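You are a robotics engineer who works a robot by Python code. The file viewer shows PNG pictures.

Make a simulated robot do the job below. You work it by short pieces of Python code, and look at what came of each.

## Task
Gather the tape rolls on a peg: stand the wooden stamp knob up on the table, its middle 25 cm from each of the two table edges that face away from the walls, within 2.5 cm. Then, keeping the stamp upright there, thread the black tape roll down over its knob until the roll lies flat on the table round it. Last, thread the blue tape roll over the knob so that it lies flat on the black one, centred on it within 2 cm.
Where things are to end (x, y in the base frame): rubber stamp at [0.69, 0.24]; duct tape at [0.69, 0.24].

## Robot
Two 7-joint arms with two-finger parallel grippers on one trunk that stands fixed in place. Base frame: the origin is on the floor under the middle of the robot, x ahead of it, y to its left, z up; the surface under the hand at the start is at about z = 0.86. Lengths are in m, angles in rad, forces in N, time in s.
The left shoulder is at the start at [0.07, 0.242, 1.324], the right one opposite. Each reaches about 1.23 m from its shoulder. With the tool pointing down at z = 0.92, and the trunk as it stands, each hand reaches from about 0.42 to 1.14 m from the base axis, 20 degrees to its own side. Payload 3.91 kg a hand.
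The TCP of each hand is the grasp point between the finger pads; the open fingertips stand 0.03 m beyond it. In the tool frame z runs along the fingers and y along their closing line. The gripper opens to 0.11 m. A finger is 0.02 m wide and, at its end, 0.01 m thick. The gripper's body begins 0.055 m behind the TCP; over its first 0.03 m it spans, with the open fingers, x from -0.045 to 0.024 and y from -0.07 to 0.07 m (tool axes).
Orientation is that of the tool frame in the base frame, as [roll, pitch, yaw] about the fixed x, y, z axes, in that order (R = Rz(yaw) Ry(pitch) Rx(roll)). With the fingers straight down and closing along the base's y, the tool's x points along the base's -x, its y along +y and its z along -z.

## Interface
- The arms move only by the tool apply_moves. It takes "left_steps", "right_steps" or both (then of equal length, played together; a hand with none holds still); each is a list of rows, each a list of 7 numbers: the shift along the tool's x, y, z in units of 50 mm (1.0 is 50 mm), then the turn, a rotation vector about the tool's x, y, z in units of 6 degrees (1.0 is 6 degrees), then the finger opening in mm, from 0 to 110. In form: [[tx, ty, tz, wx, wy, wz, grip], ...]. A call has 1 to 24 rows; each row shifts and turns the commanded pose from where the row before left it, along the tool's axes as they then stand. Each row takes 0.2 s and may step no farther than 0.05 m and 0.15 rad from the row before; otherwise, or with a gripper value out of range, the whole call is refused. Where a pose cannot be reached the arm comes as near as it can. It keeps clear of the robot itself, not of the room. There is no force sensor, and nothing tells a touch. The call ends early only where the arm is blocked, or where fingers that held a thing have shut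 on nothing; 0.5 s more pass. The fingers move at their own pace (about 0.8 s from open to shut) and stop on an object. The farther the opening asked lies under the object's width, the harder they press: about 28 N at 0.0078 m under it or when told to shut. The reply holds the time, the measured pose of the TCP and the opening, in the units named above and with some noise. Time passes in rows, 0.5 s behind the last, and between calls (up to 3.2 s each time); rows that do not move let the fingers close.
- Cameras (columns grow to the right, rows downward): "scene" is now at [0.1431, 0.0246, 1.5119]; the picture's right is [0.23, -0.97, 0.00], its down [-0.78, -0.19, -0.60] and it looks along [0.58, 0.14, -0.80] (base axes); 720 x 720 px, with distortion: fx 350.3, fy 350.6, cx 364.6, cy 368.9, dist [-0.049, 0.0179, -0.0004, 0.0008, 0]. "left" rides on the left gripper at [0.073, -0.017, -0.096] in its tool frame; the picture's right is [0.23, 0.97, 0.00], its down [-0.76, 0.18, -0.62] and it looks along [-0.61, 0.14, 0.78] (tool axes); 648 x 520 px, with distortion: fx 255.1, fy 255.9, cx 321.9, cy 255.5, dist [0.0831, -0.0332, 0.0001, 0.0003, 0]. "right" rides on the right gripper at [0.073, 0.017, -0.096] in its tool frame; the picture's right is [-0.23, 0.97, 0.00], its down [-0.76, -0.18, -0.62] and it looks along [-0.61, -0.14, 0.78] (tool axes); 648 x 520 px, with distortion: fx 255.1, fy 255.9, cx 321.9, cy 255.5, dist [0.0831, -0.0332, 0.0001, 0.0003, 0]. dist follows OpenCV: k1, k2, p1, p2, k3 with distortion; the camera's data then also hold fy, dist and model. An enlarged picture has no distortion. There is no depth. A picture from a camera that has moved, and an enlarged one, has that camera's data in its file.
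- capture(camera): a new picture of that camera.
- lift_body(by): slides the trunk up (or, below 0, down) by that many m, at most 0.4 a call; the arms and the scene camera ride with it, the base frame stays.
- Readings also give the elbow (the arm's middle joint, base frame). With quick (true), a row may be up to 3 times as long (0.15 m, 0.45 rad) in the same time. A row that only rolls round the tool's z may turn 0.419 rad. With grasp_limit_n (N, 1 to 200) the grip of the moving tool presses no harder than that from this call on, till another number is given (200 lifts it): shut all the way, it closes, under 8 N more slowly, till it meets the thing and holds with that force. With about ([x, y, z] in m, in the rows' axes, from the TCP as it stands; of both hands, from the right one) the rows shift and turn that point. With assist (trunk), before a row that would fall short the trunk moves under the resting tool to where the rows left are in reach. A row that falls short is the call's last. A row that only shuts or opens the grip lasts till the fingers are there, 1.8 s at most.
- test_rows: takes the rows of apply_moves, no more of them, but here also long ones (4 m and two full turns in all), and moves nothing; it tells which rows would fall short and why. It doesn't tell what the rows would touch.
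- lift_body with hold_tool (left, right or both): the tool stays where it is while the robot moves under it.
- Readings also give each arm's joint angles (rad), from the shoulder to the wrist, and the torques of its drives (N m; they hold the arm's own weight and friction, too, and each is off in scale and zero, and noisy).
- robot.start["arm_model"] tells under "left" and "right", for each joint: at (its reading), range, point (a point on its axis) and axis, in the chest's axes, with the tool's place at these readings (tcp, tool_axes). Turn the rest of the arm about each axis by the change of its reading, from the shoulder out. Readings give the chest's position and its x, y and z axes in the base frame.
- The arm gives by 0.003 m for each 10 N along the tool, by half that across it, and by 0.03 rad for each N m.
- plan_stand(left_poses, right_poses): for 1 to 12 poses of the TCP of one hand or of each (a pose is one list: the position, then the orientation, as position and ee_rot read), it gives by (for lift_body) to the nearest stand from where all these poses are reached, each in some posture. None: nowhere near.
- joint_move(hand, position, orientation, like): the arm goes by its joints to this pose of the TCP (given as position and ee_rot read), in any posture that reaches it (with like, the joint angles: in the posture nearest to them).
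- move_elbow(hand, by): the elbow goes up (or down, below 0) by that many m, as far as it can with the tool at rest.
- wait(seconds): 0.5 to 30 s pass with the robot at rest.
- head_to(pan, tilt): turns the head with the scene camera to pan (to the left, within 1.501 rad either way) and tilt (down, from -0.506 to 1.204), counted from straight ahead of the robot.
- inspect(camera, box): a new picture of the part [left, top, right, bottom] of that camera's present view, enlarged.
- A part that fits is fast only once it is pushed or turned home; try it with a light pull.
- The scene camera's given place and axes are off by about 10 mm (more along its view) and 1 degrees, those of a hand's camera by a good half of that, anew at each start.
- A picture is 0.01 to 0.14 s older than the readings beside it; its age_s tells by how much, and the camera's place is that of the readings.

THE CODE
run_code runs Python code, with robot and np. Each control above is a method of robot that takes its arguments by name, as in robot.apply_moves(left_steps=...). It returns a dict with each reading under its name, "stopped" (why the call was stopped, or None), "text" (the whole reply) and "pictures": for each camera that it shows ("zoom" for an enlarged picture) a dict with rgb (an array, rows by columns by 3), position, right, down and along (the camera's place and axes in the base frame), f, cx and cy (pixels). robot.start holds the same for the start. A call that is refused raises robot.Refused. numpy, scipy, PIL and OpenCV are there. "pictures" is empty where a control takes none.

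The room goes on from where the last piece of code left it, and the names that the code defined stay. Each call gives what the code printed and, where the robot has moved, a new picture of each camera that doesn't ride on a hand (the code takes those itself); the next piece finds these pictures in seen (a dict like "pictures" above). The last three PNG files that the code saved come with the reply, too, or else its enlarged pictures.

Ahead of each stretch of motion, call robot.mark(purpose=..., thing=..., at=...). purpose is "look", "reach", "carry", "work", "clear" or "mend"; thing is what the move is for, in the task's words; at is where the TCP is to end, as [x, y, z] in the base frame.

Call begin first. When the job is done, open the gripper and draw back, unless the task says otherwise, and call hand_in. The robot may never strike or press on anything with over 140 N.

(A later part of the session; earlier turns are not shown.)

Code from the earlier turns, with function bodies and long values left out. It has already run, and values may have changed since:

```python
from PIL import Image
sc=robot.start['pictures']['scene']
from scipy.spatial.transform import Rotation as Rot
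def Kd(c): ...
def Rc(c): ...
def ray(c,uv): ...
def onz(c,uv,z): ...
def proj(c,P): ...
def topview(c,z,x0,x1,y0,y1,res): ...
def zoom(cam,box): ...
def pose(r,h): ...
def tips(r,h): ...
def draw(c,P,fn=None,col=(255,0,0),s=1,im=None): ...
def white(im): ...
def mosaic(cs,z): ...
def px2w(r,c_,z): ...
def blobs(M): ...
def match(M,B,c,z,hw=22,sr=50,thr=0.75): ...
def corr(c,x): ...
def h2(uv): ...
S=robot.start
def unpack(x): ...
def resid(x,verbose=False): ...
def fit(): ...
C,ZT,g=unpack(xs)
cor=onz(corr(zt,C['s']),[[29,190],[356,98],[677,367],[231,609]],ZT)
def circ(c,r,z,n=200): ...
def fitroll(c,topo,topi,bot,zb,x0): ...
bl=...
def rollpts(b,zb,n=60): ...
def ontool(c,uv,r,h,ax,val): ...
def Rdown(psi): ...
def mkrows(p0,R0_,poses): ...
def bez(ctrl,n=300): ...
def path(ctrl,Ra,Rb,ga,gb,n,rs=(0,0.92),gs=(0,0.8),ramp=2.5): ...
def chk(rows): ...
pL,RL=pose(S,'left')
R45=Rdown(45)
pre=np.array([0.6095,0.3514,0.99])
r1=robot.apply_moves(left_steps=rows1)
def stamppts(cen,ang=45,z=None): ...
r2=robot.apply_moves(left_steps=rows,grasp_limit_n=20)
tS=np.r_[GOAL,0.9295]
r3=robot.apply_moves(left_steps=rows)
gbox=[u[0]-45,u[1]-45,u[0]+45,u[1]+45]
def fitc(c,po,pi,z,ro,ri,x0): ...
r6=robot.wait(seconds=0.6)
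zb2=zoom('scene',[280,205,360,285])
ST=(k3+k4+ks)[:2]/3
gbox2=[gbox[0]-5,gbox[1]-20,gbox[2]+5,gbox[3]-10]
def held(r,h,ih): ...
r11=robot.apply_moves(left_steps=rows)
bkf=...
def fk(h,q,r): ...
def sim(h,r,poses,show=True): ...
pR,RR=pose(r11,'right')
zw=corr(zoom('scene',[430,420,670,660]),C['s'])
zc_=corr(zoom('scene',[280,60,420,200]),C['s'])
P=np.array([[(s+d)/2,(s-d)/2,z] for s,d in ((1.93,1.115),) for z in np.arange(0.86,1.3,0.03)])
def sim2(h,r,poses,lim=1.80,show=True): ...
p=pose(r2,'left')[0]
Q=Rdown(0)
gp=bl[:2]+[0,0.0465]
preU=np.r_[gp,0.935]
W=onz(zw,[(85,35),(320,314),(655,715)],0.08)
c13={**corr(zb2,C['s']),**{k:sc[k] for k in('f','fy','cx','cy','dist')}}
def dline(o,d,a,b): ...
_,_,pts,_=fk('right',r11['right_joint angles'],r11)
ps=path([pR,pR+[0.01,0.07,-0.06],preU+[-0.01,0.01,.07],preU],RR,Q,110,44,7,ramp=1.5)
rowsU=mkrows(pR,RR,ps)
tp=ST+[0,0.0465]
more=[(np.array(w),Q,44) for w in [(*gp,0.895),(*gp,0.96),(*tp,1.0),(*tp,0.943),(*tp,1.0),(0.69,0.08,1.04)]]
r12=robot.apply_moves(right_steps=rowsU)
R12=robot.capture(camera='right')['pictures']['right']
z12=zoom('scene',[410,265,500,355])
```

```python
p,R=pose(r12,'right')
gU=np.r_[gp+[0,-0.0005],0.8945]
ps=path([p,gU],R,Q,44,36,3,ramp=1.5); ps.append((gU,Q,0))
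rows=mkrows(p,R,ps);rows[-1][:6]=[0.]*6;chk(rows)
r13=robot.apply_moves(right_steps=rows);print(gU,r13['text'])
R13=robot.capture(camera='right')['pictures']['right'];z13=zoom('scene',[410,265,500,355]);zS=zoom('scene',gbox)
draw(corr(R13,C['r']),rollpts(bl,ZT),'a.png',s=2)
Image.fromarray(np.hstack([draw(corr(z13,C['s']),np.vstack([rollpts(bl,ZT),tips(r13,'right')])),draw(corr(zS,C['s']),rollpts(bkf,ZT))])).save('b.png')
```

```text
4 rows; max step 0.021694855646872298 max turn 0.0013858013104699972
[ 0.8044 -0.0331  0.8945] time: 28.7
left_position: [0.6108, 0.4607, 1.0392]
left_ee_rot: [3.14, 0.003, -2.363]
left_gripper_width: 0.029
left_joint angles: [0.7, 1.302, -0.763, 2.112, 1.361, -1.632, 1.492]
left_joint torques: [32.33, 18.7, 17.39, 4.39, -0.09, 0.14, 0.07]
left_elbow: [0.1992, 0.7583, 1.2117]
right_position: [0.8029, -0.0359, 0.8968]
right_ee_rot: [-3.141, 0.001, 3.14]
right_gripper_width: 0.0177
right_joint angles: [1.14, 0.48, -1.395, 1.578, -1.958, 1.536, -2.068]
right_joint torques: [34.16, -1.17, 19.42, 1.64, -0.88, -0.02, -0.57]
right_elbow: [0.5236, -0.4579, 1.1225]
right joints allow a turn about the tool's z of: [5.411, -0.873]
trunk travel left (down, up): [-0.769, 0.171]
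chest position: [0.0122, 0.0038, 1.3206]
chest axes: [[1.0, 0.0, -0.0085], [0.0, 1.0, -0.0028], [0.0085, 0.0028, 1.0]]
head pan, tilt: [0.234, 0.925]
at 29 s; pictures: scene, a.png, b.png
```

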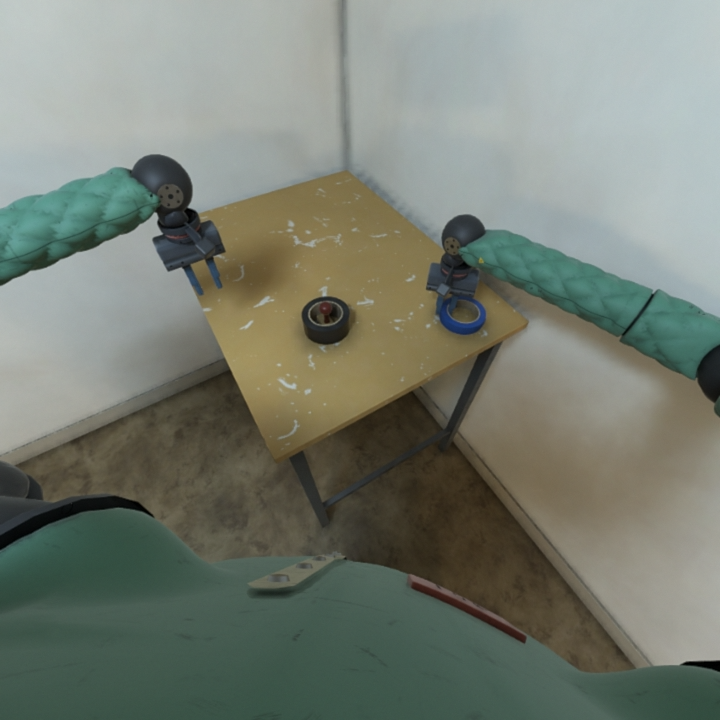

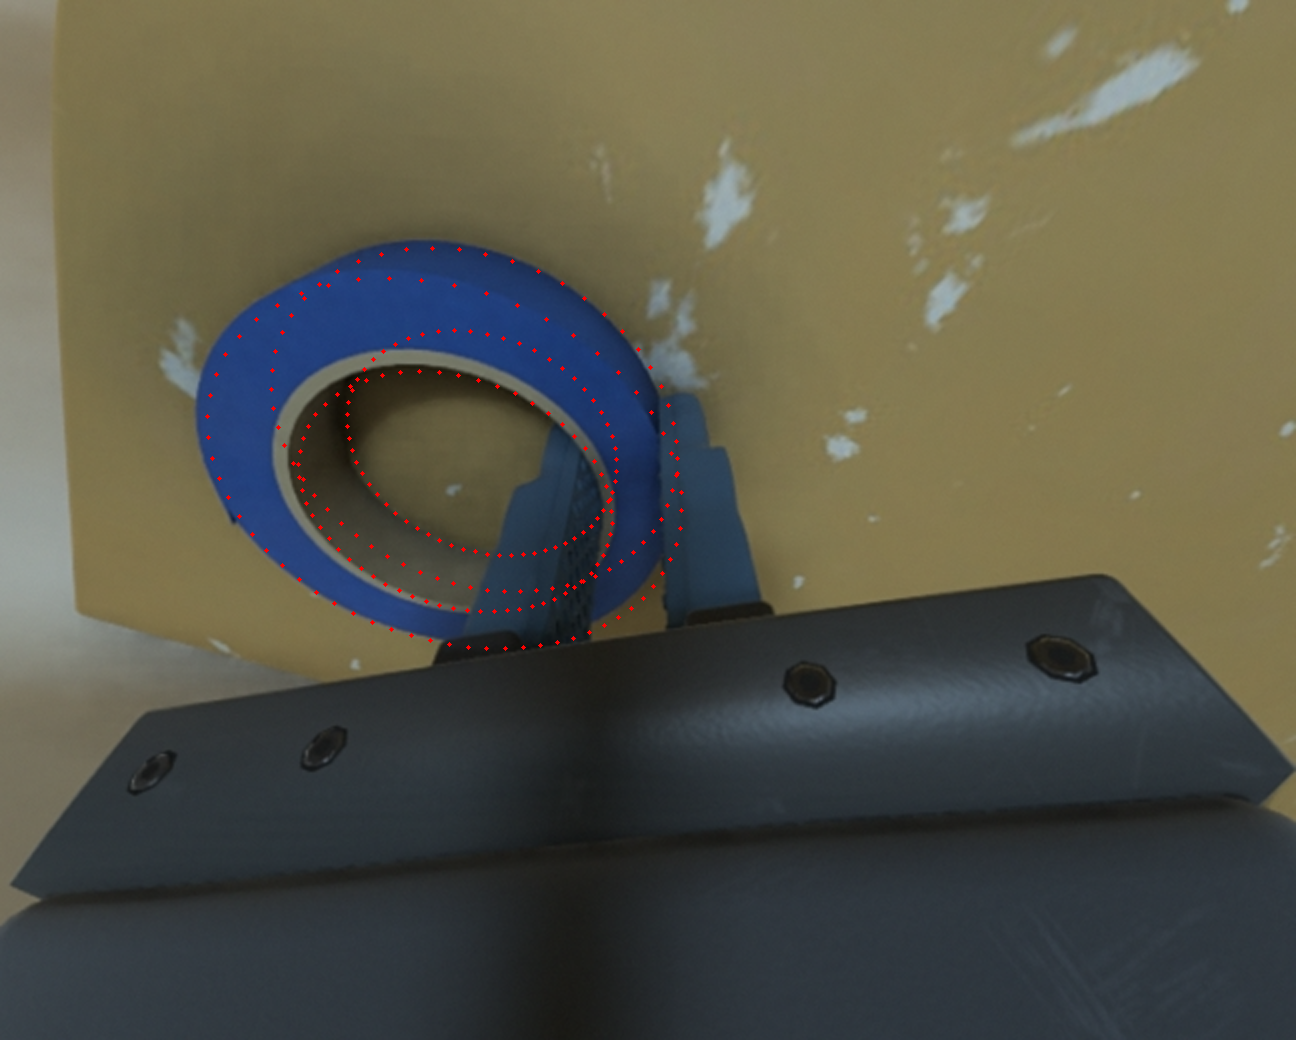

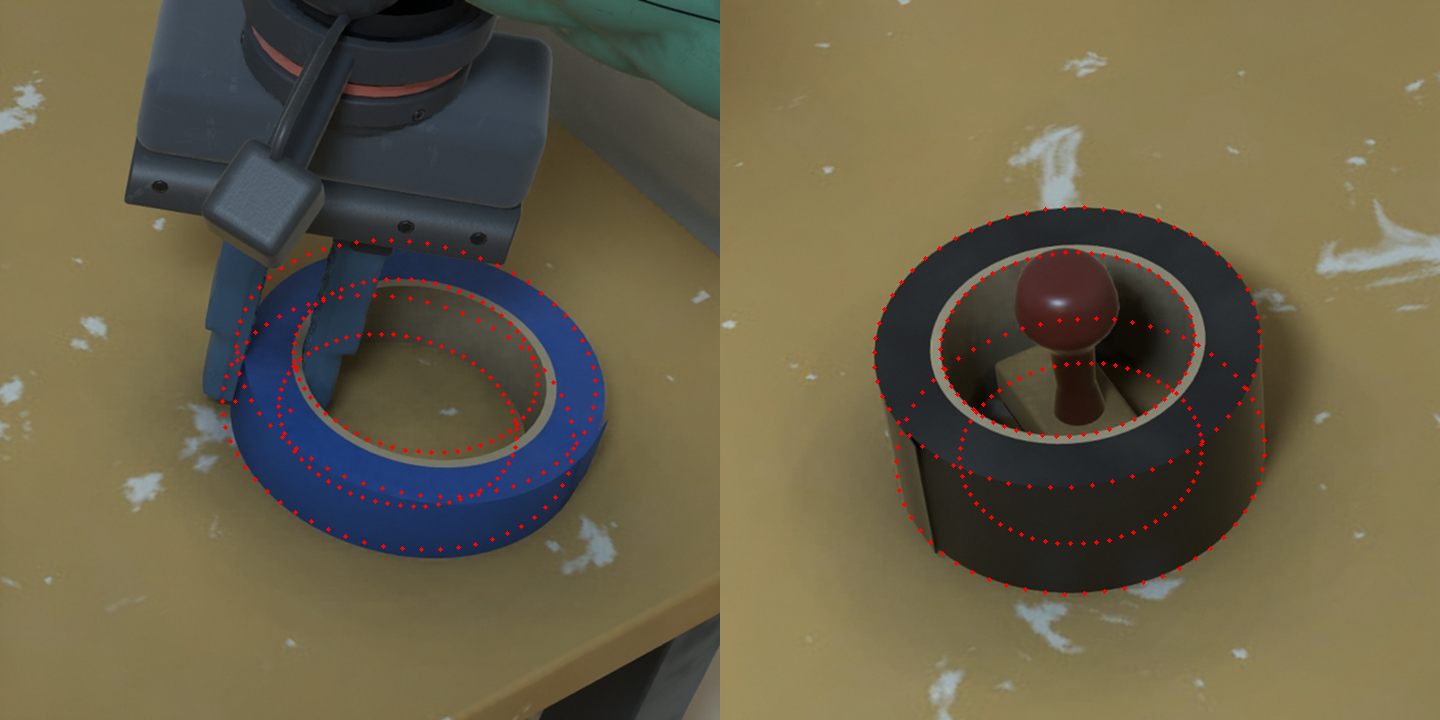

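```python
u13=fitc(corr(R13,C['r']),h2([(196,410),(240,315),(370,269),(560,330),(310,592),(420,635)]),h2([(290,455),(330,385),(410,365),(520,395),(590,470),(340,555),(440,605)]),ZT+.0246,.056,.038,[.8,-.08])
p13,R13_=pose(r13,'right');offU=u13-p13[:2];print(offU)
inU=(rollpts(np.r_[u13,bl[2:]],ZT)-p13)@R13_
BC=bkf[:2]+[0.001,-0.0005]
tU=np.r_[BC-offU,0.992]
ps=path([p13,p13+[0,0.015,.09],(p13+tU)/2+[0,0,.07],tU+[0.005,-0.015,.02],tU],R13_,Q,0,0,13,ramp=3)
for q,_,_ in ps: print(q, round(np.linalg.norm(q[:2]+offU-ST),3), round(q[2]-0.0365-0.938,3))
print(sim2('right',r13,ps))
rows=mkrows(p13,R13_,ps);chk(rows)
robot.mark(purpose='carry',thing='blue tape roll',at=[*tU[:2].tolist(),0.945])
r14=robot.apply_moves(right_steps=rows);print(tU,r14['text'])
R14=robot.capture(camera='right')['pictures']['right'];z14=zoom('scene',gbox2)
P=np.vstack([held(r14,'right',inU),circ(BC,.0573,ZT+.048,40),circ(ST,.015,.9243,12)])
draw(corr(R14,C['r']),P,'a.png',s=2);draw(corr(z14,C['s']),P,'b.png')
```

```text
[ 0.8028 -0.0807] [-0.0002 -0.0001  0.0002 -0.0005  0.0005 -0.0012 -0.0005  0.      0.0001  0.0002 -0.0007 -0.0003  0.0004]
[-0.0001 -0.0448]
[ 0.8027 -0.0337  0.9063] 0.335 -0.068
[ 0.8004 -0.0246  0.9262] 0.325 -0.048
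[ 0.7934 -0.0021  0.9508] 0.302 -0.024
[0.7833 0.0277 0.9695] 0.27 -0.005
[0.772  0.06   0.9827] 0.236 0.008
[0.7603 0.0935 0.9921] 0.201 0.018
[0.7482 0.1275 0.9987] 0.165 0.024
[0.7361 0.1619 1.0028] 0.128 0.028
[0.7239 0.1965 1.0048] 0.091 0.03
[0.7118 0.2311 1.0044] 0.055 0.03
[0.7014 0.261  1.0012] 0.023 0.027
[0.6953 0.2788 0.9961] 0.005 0.022
[0.6934 0.2845 0.992 ] 0.002 0.018
(array([ 0.5799, -0.2034,  1.1448]), array([0.094, 0.093, 0.096, 0.103, 0.113, 0.126, 0.141, 0.158, 0.177, 0.198, 0.217, 0.23 , 0.235]))
13 rows; max step 0.036698670032635744 max turn 0.00020610217669401898
[0.6934 0.2845 0.992 ] time: 31.7
left_position: [0.6109, 0.4608, 1.0391]
left_ee_rot: [3.14, 0.003, -2.363]
left_gripper_width: 0.029
left_joint angles: [0.702, 1.297, -0.764, 2.115, 1.358, -1.637, 1.499]
left_joint torques: [32.45, 19.71, 17.82, 4.0, -0.1, -0.02, 0.12]
left_elbow: [0.2009, 0.7551, 1.2129]
right_position: [0.6939, 0.2852, 0.9887]
right_ee_rot: [-3.141, 0.002, -3.137]
right_gripper_width: 0.0177
right_joint angles: [1.216, 0.005, -1.408, 1.487, -1.951, 1.684, -1.717]
right_joint torques: [35.64, -12.7, 19.53, 2.8, -0.74, 0.03, -0.79]
right_elbow: [0.5798, -0.2076, 1.1426]
right joints allow a turn about the tool's z of: [4.887, -1.222]
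trunk travel left (down, up): [-0.769, 0.171]
chest position: [0.0127, 0.0079, 1.3229]
chest axes: [[1.0, -0.0001, -0.0088], [0.0, 1.0, -0.0054], [0.0088, 0.0054, 0.9999]]
head pan, tilt: [0.234, 0.925]
at 32 s; pictures: scene, a.png, b.png
```

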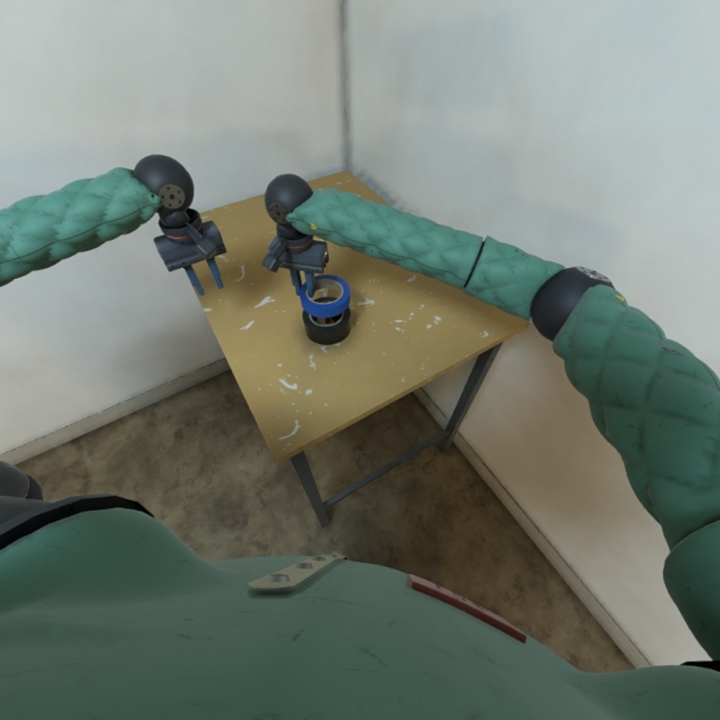

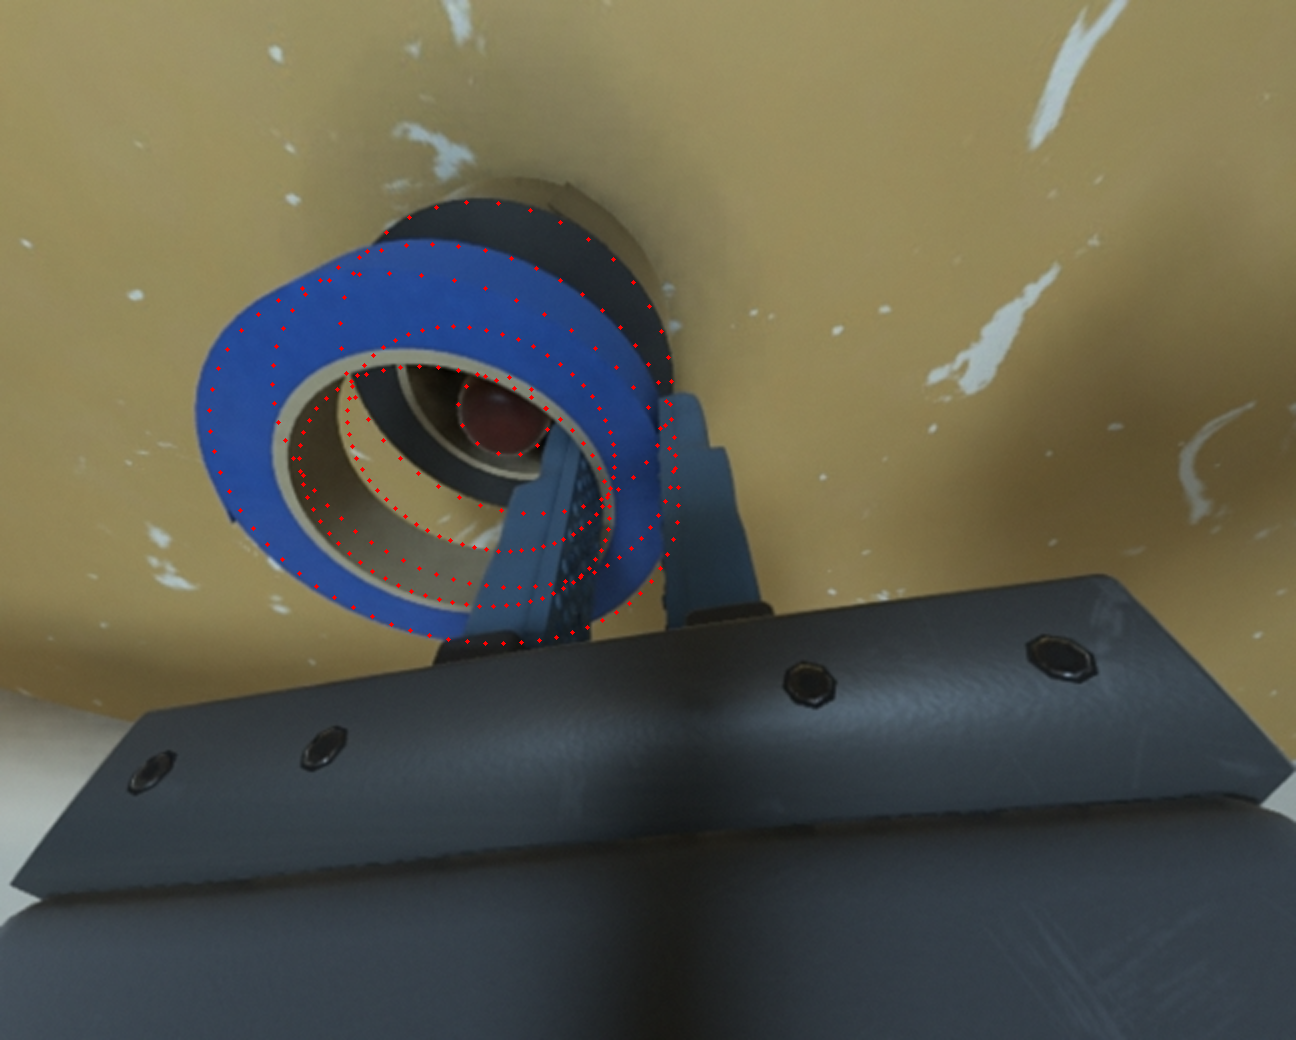

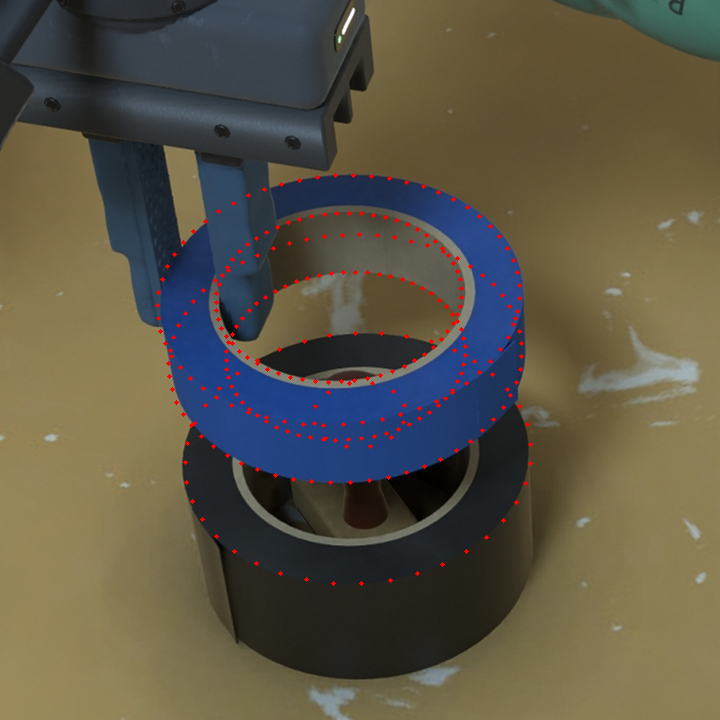

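```python
p,R=pose(r14,'right')
e=np.array([0.6935,0.2855,0.9438])
zs=[0.979,0.964,0.953,0.947,0.9438]
ps=[(np.r_[p[:2]+(e[:2]-p[:2])*min(1,(i+1)/2),z],Q,0) for i,z in enumerate(zs)]
rows=mkrows(p,R,ps);chk(rows)
r15=robot.apply_moves(right_steps=rows);print(e,r15['text'])
R15=robot.capture(camera='right')['pictures']['right'];z15=zoom('scene',gbox2)
draw(corr(R15,C['r']),circ(ST,.015,.9243,12),'a.png',s=2);draw(corr(z15,C['s']),rollpts(np.r_[BC,bl[2:]],ZT+.048,24),'b.png')
```

```text
5 rows; max step 0.015002083188677512 max turn 0.005043634979138005
[0.6935 0.2855 0.9438] time: 33.0
left_position: [0.611, 0.4608, 1.039]
left_ee_rot: [3.14, 0.003, -2.363]
left_gripper_width: 0.029
left_joint angles: [0.702, 1.297, -0.764, 2.115, 1.358, -1.637, 1.497]
left_joint torques: [30.73, 20.74, 18.59, 3.96, -0.01, 0.12, 0.08]
left_elbow: [0.2009, 0.7551, 1.2129]
right_position: [0.6933, 0.2852, 0.9451]
right_ee_rot: [-3.141, 0.002, 3.138]
right_gripper_width: 0.0177
right_joint angles: [1.173, 0.005, -1.436, 1.463, -1.99, 1.642, -1.726]
right_joint torques: [34.03, -15.69, 19.18, 2.58, -1.07, 0.09, -0.56]
right_elbow: [0.5714, -0.2085, 1.1185]
right joints allow a turn about the tool's z of: [5.061, -1.222]
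trunk travel left (down, up): [-0.769, 0.171]
chest position: [0.0126, 0.0079, 1.3229]
chest axes: [[1.0, -0.0001, -0.0088], [0.0, 1.0, -0.0053], [0.0088, 0.0053, 0.9999]]
head pan, tilt: [0.234, 0.925]
at 33 s; pictures: scene, a.png, b.png
```

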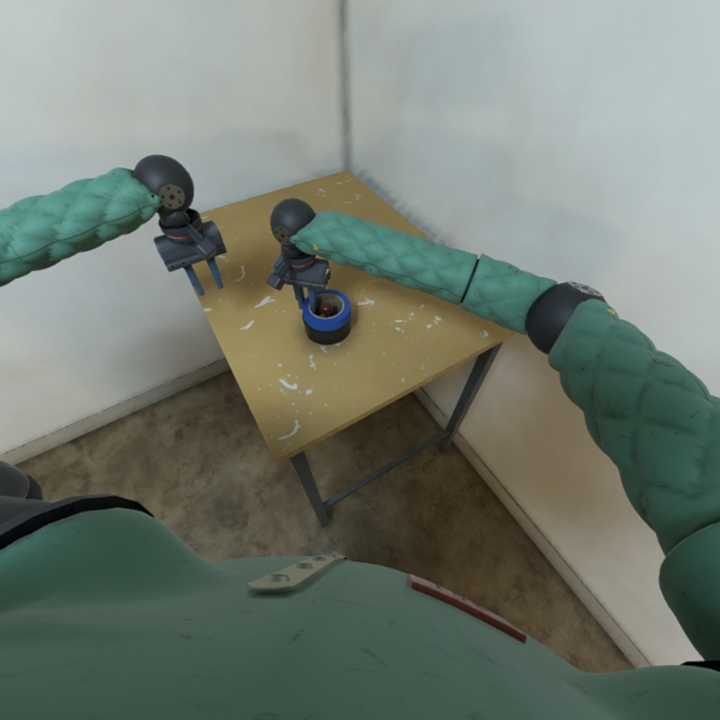

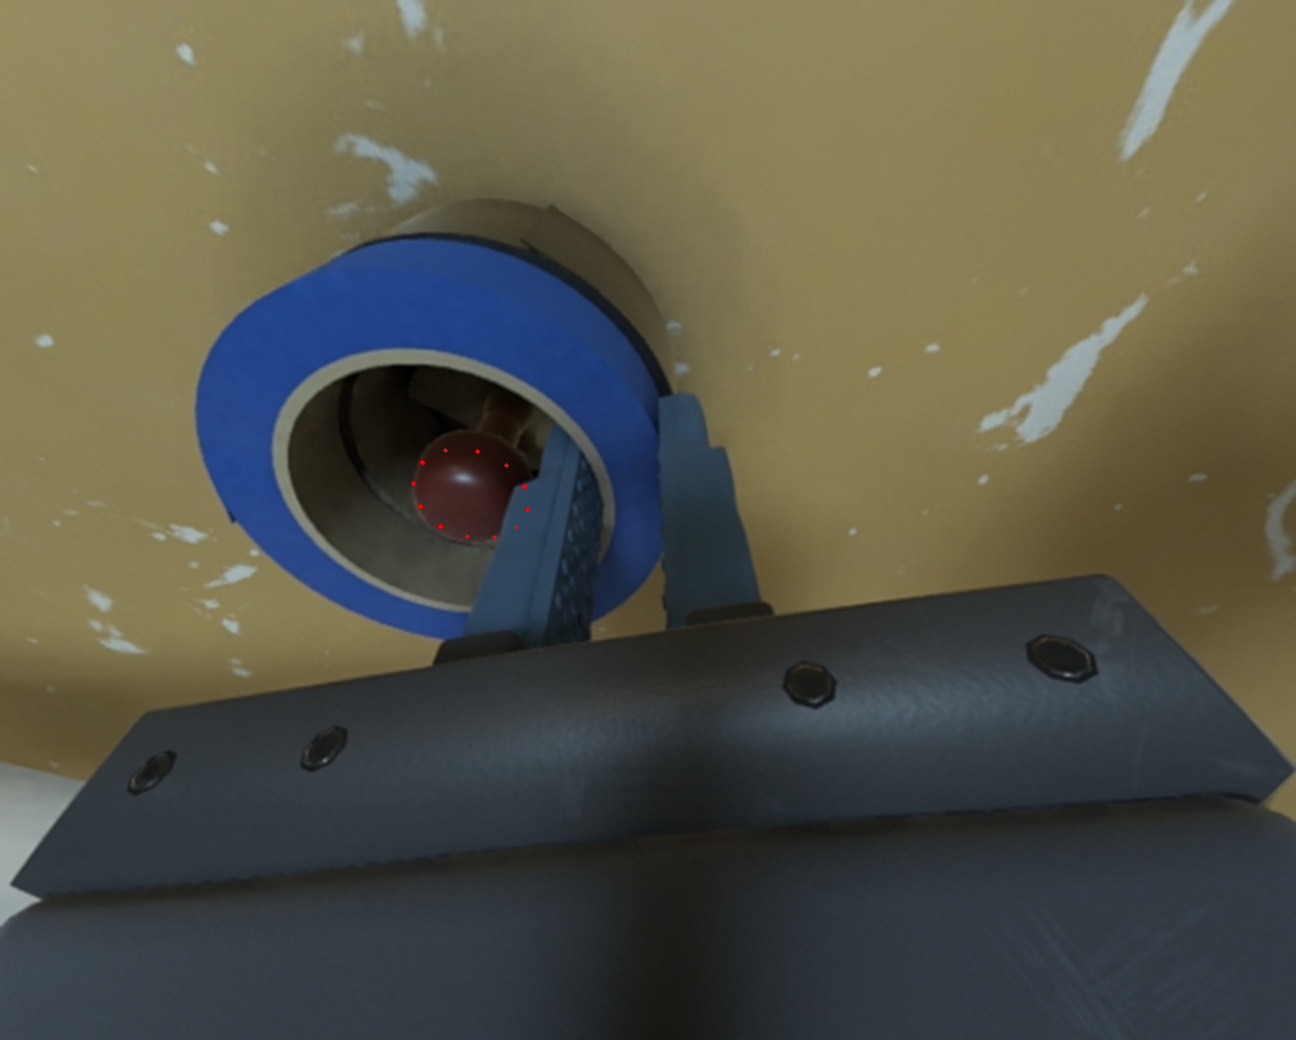

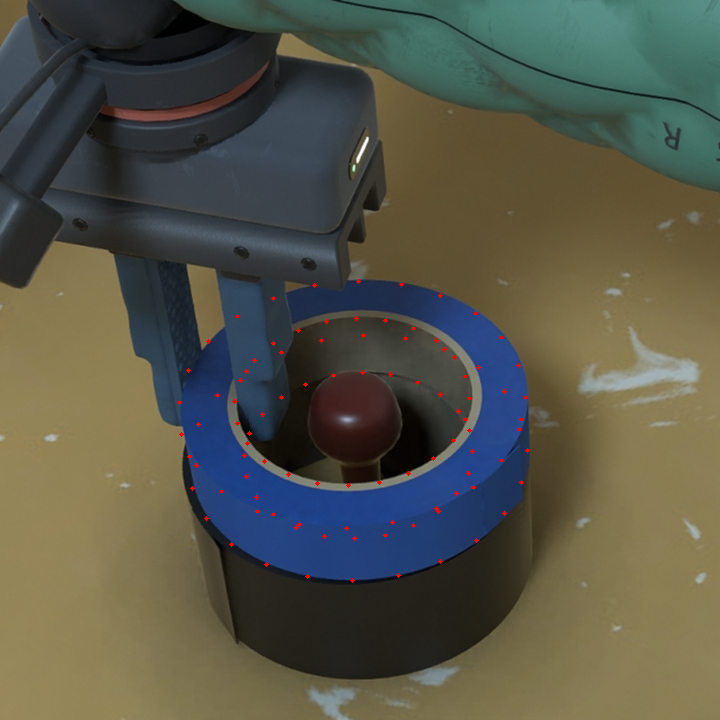

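```python
p,R=pose(r15,'right')
parkR=np.array([0.69,0.13,1.06])
robot.mark(purpose='clear',thing='blue tape roll',at=parkR.tolist())
ps=[(p,R,29)]+[(p+[0,0,d],R,29) for d in (0.012,0.036)]
a=p+[0,0,0.036]
Pb=bez([a,a+[0,0,0.06],parkR+[0,0.08,0],parkR]);s=np.r_[0,np.cumsum(np.linalg.norm(np.diff(Pb,axis=0),axis=1))]
v=np.array([.9,1,1,1,1,.7,.3]);f=np.cumsum(v)/v.sum()*s[-1]
ps+=[(np.array([np.interp(x,s,Pb[:,k]) for k in range(3)]),R,g_) for x,g_ in zip(f,(29,40,55,70,85,100,110))]
rows=mkrows(p,R,ps);rows[0][:6]=[0.]*6;chk(rows);print(sim2('right',r15,ps))
r16=robot.apply_moves(right_steps=rows);print(r16['text'])
z16=zoom('scene',gbox2);Image.fromarray(z16['rgb']).save('a.png')
R16=robot.capture(camera='right')['pictures']['right'];draw(corr(R16,C['r']),circ(ST,.015,.9243,8),'b.png',s=2)
zt2=zoom('scene',[150,120,550,520]);draw(corr(zt2,C['s']),cor,'c.png')
```

```text
10 rows; max step 0.03269663795846645 max turn 0.0
(array([ 0.5757, -0.3552,  1.1619]), array([0.238, 0.236, 0.233, 0.226, 0.208, 0.187, 0.167, 0.148, 0.135, 0.13 ]))
time: 35.6
left_position: [0.611, 0.4608, 1.039]
left_ee_rot: [3.14, 0.003, -2.363]
left_gripper_width: 0.029
left_joint angles: [0.7, 1.3, -0.764, 2.114, 1.358, -1.634, 1.494]
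left_joint torques: [31.77, 19.77, 18.22, 3.98, -0.04, 0.01, 0.07]
left_elbow: [0.2007, 0.7581, 1.2115]
right_position: [0.6903, 0.1294, 1.06]
right_ee_rot: [3.138, 0.001, 3.141]
right_gripper_width: 0.1095
right_joint angles: [1.293, 0.29, -1.377, 1.777, -1.819, 1.723, -1.698]
right_joint torques: [35.21, -5.48, 19.48, 0.9, -0.84, 0.02, -0.75]
right_elbow: [0.58, -0.3617, 1.1885]
right joints allow a turn about the tool's z of: [4.712, -1.222]
trunk travel left (down, up): [-0.769, 0.171]
chest position: [0.0116, 0.0041, 1.3251]
chest axes: [[1.0, 0.0001, -0.0086], [-0.0001, 1.0, -0.0038], [0.0086, 0.0038, 1.0]]
head pan, tilt: [0.234, 0.925]
at 36 s; pictures: scene, a.png, b.png, c.png
```

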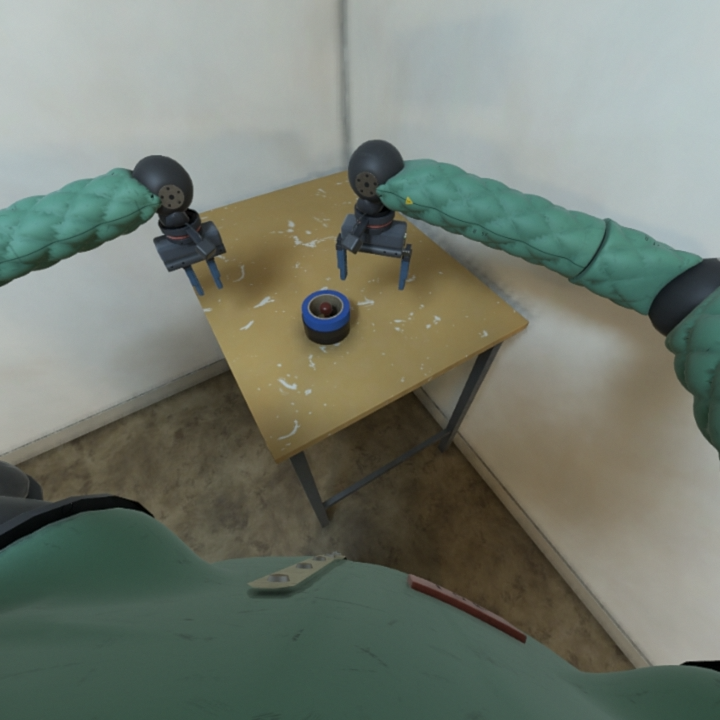

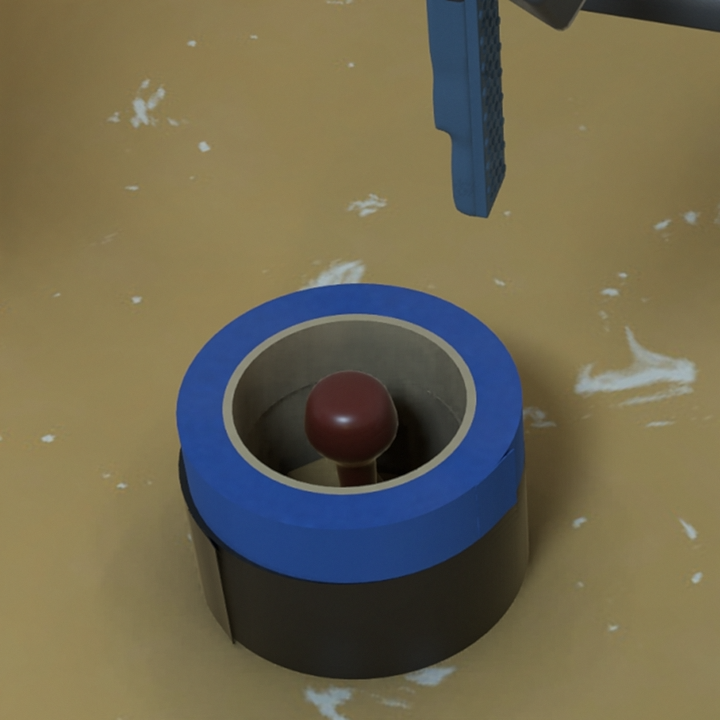

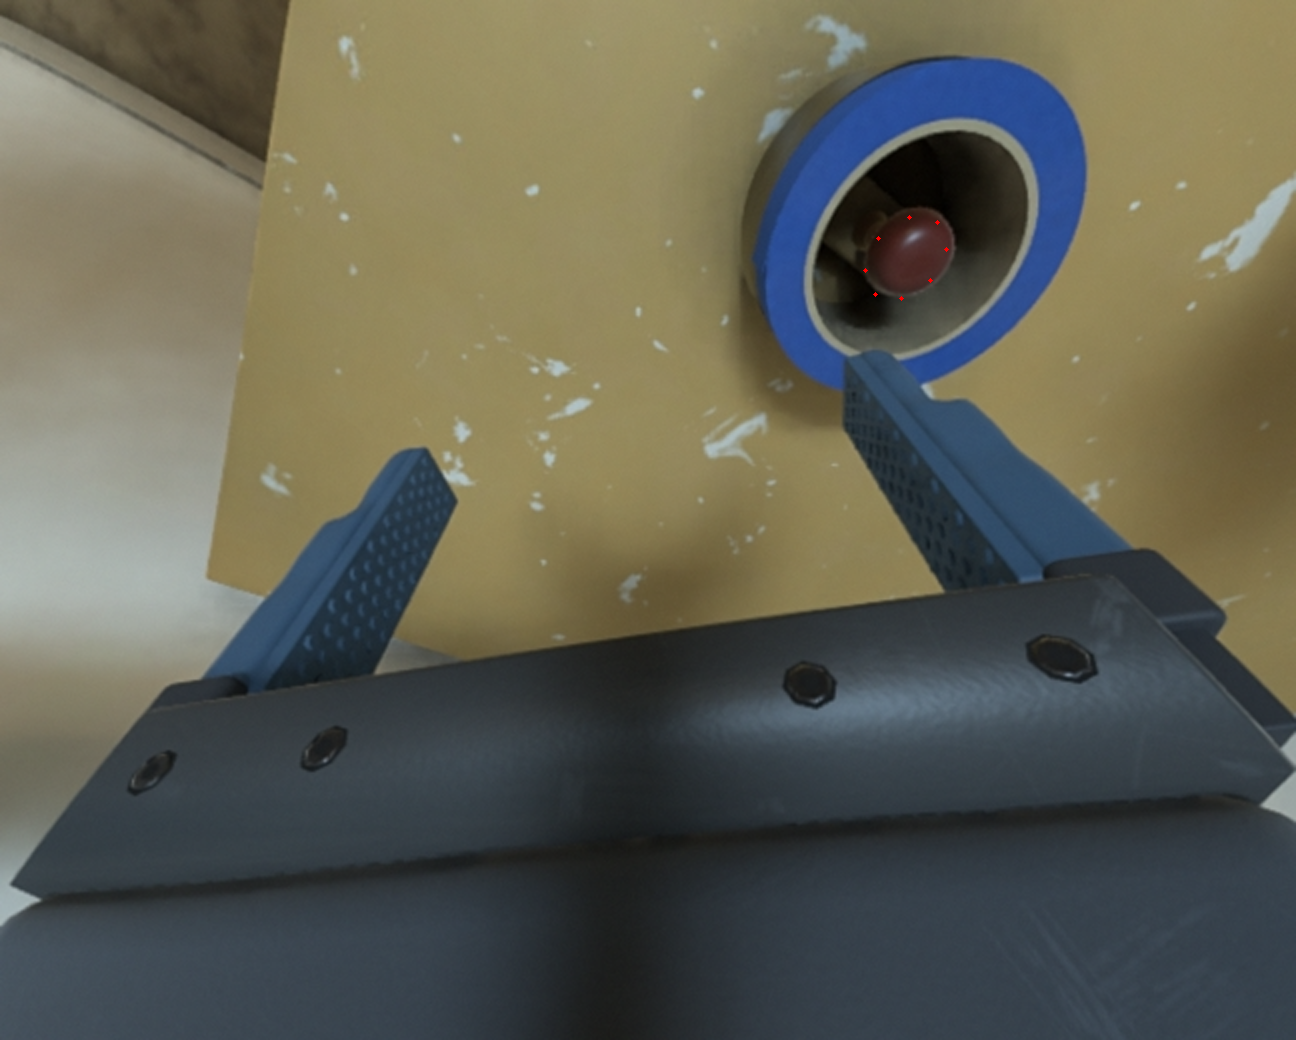

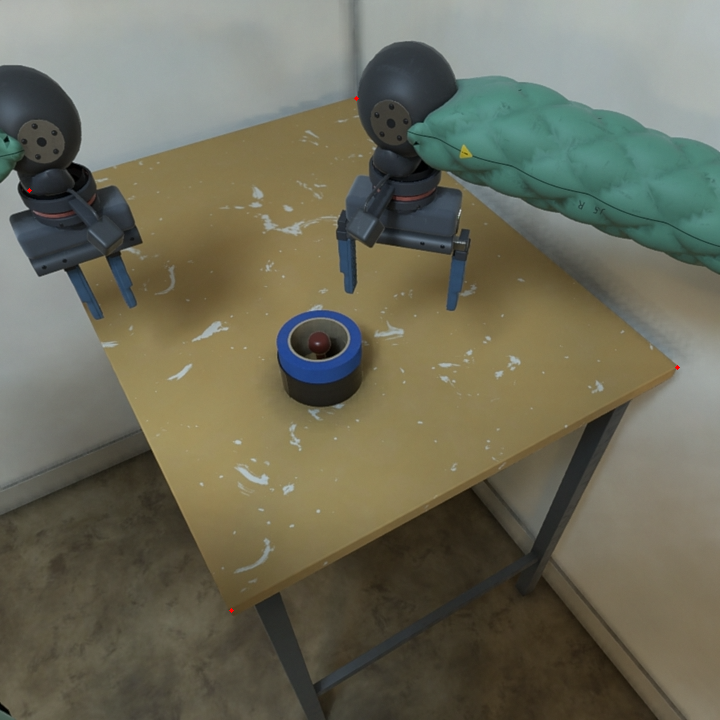

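```python
c=corr(z16,C['s'])
uf=fitc(c,[(177,412),(355,283),(522,400),(340,529)],[(232,410),(467,400),(355,320),(345,487)],ZT+.048+.0246,.056,.038,[.69,.24])
kf=onz(c,[[351,417]],.9243)[0]
e1=(cor[0]-cor[3])/np.linalg.norm(cor[0]-cor[3]);e2=(cor[2]-cor[3])/np.linalg.norm(cor[2]-cor[3])
print('knob',kf,'edges',(kf-cor[3])@e1,(kf-cor[3])@e2,'blue-black',np.linalg.norm(uf-bkf[:2]))
print('black foot radius',np.linalg.norm(onz(c,[(358,679),(232,642),(528,565)],ZT)[:,:2]-bkf[:2],axis=1))
```

```text
[0.6927 0.239 ] [-0.0003 -0.0002 -0.0002 -0.0002  0.0001 -0.     -0.0001 -0.0001]
knob [0.694  0.2397 0.9243] edges 0.25188991770724367 0.24838766263276163 blue-black 0.0013297769861481056
black foot radius [0.0567 0.0586 0.0575]
at 36 s; pictures: none, as the robot has not moved
```

Request:
hand_in()

```text
Handed in.
```

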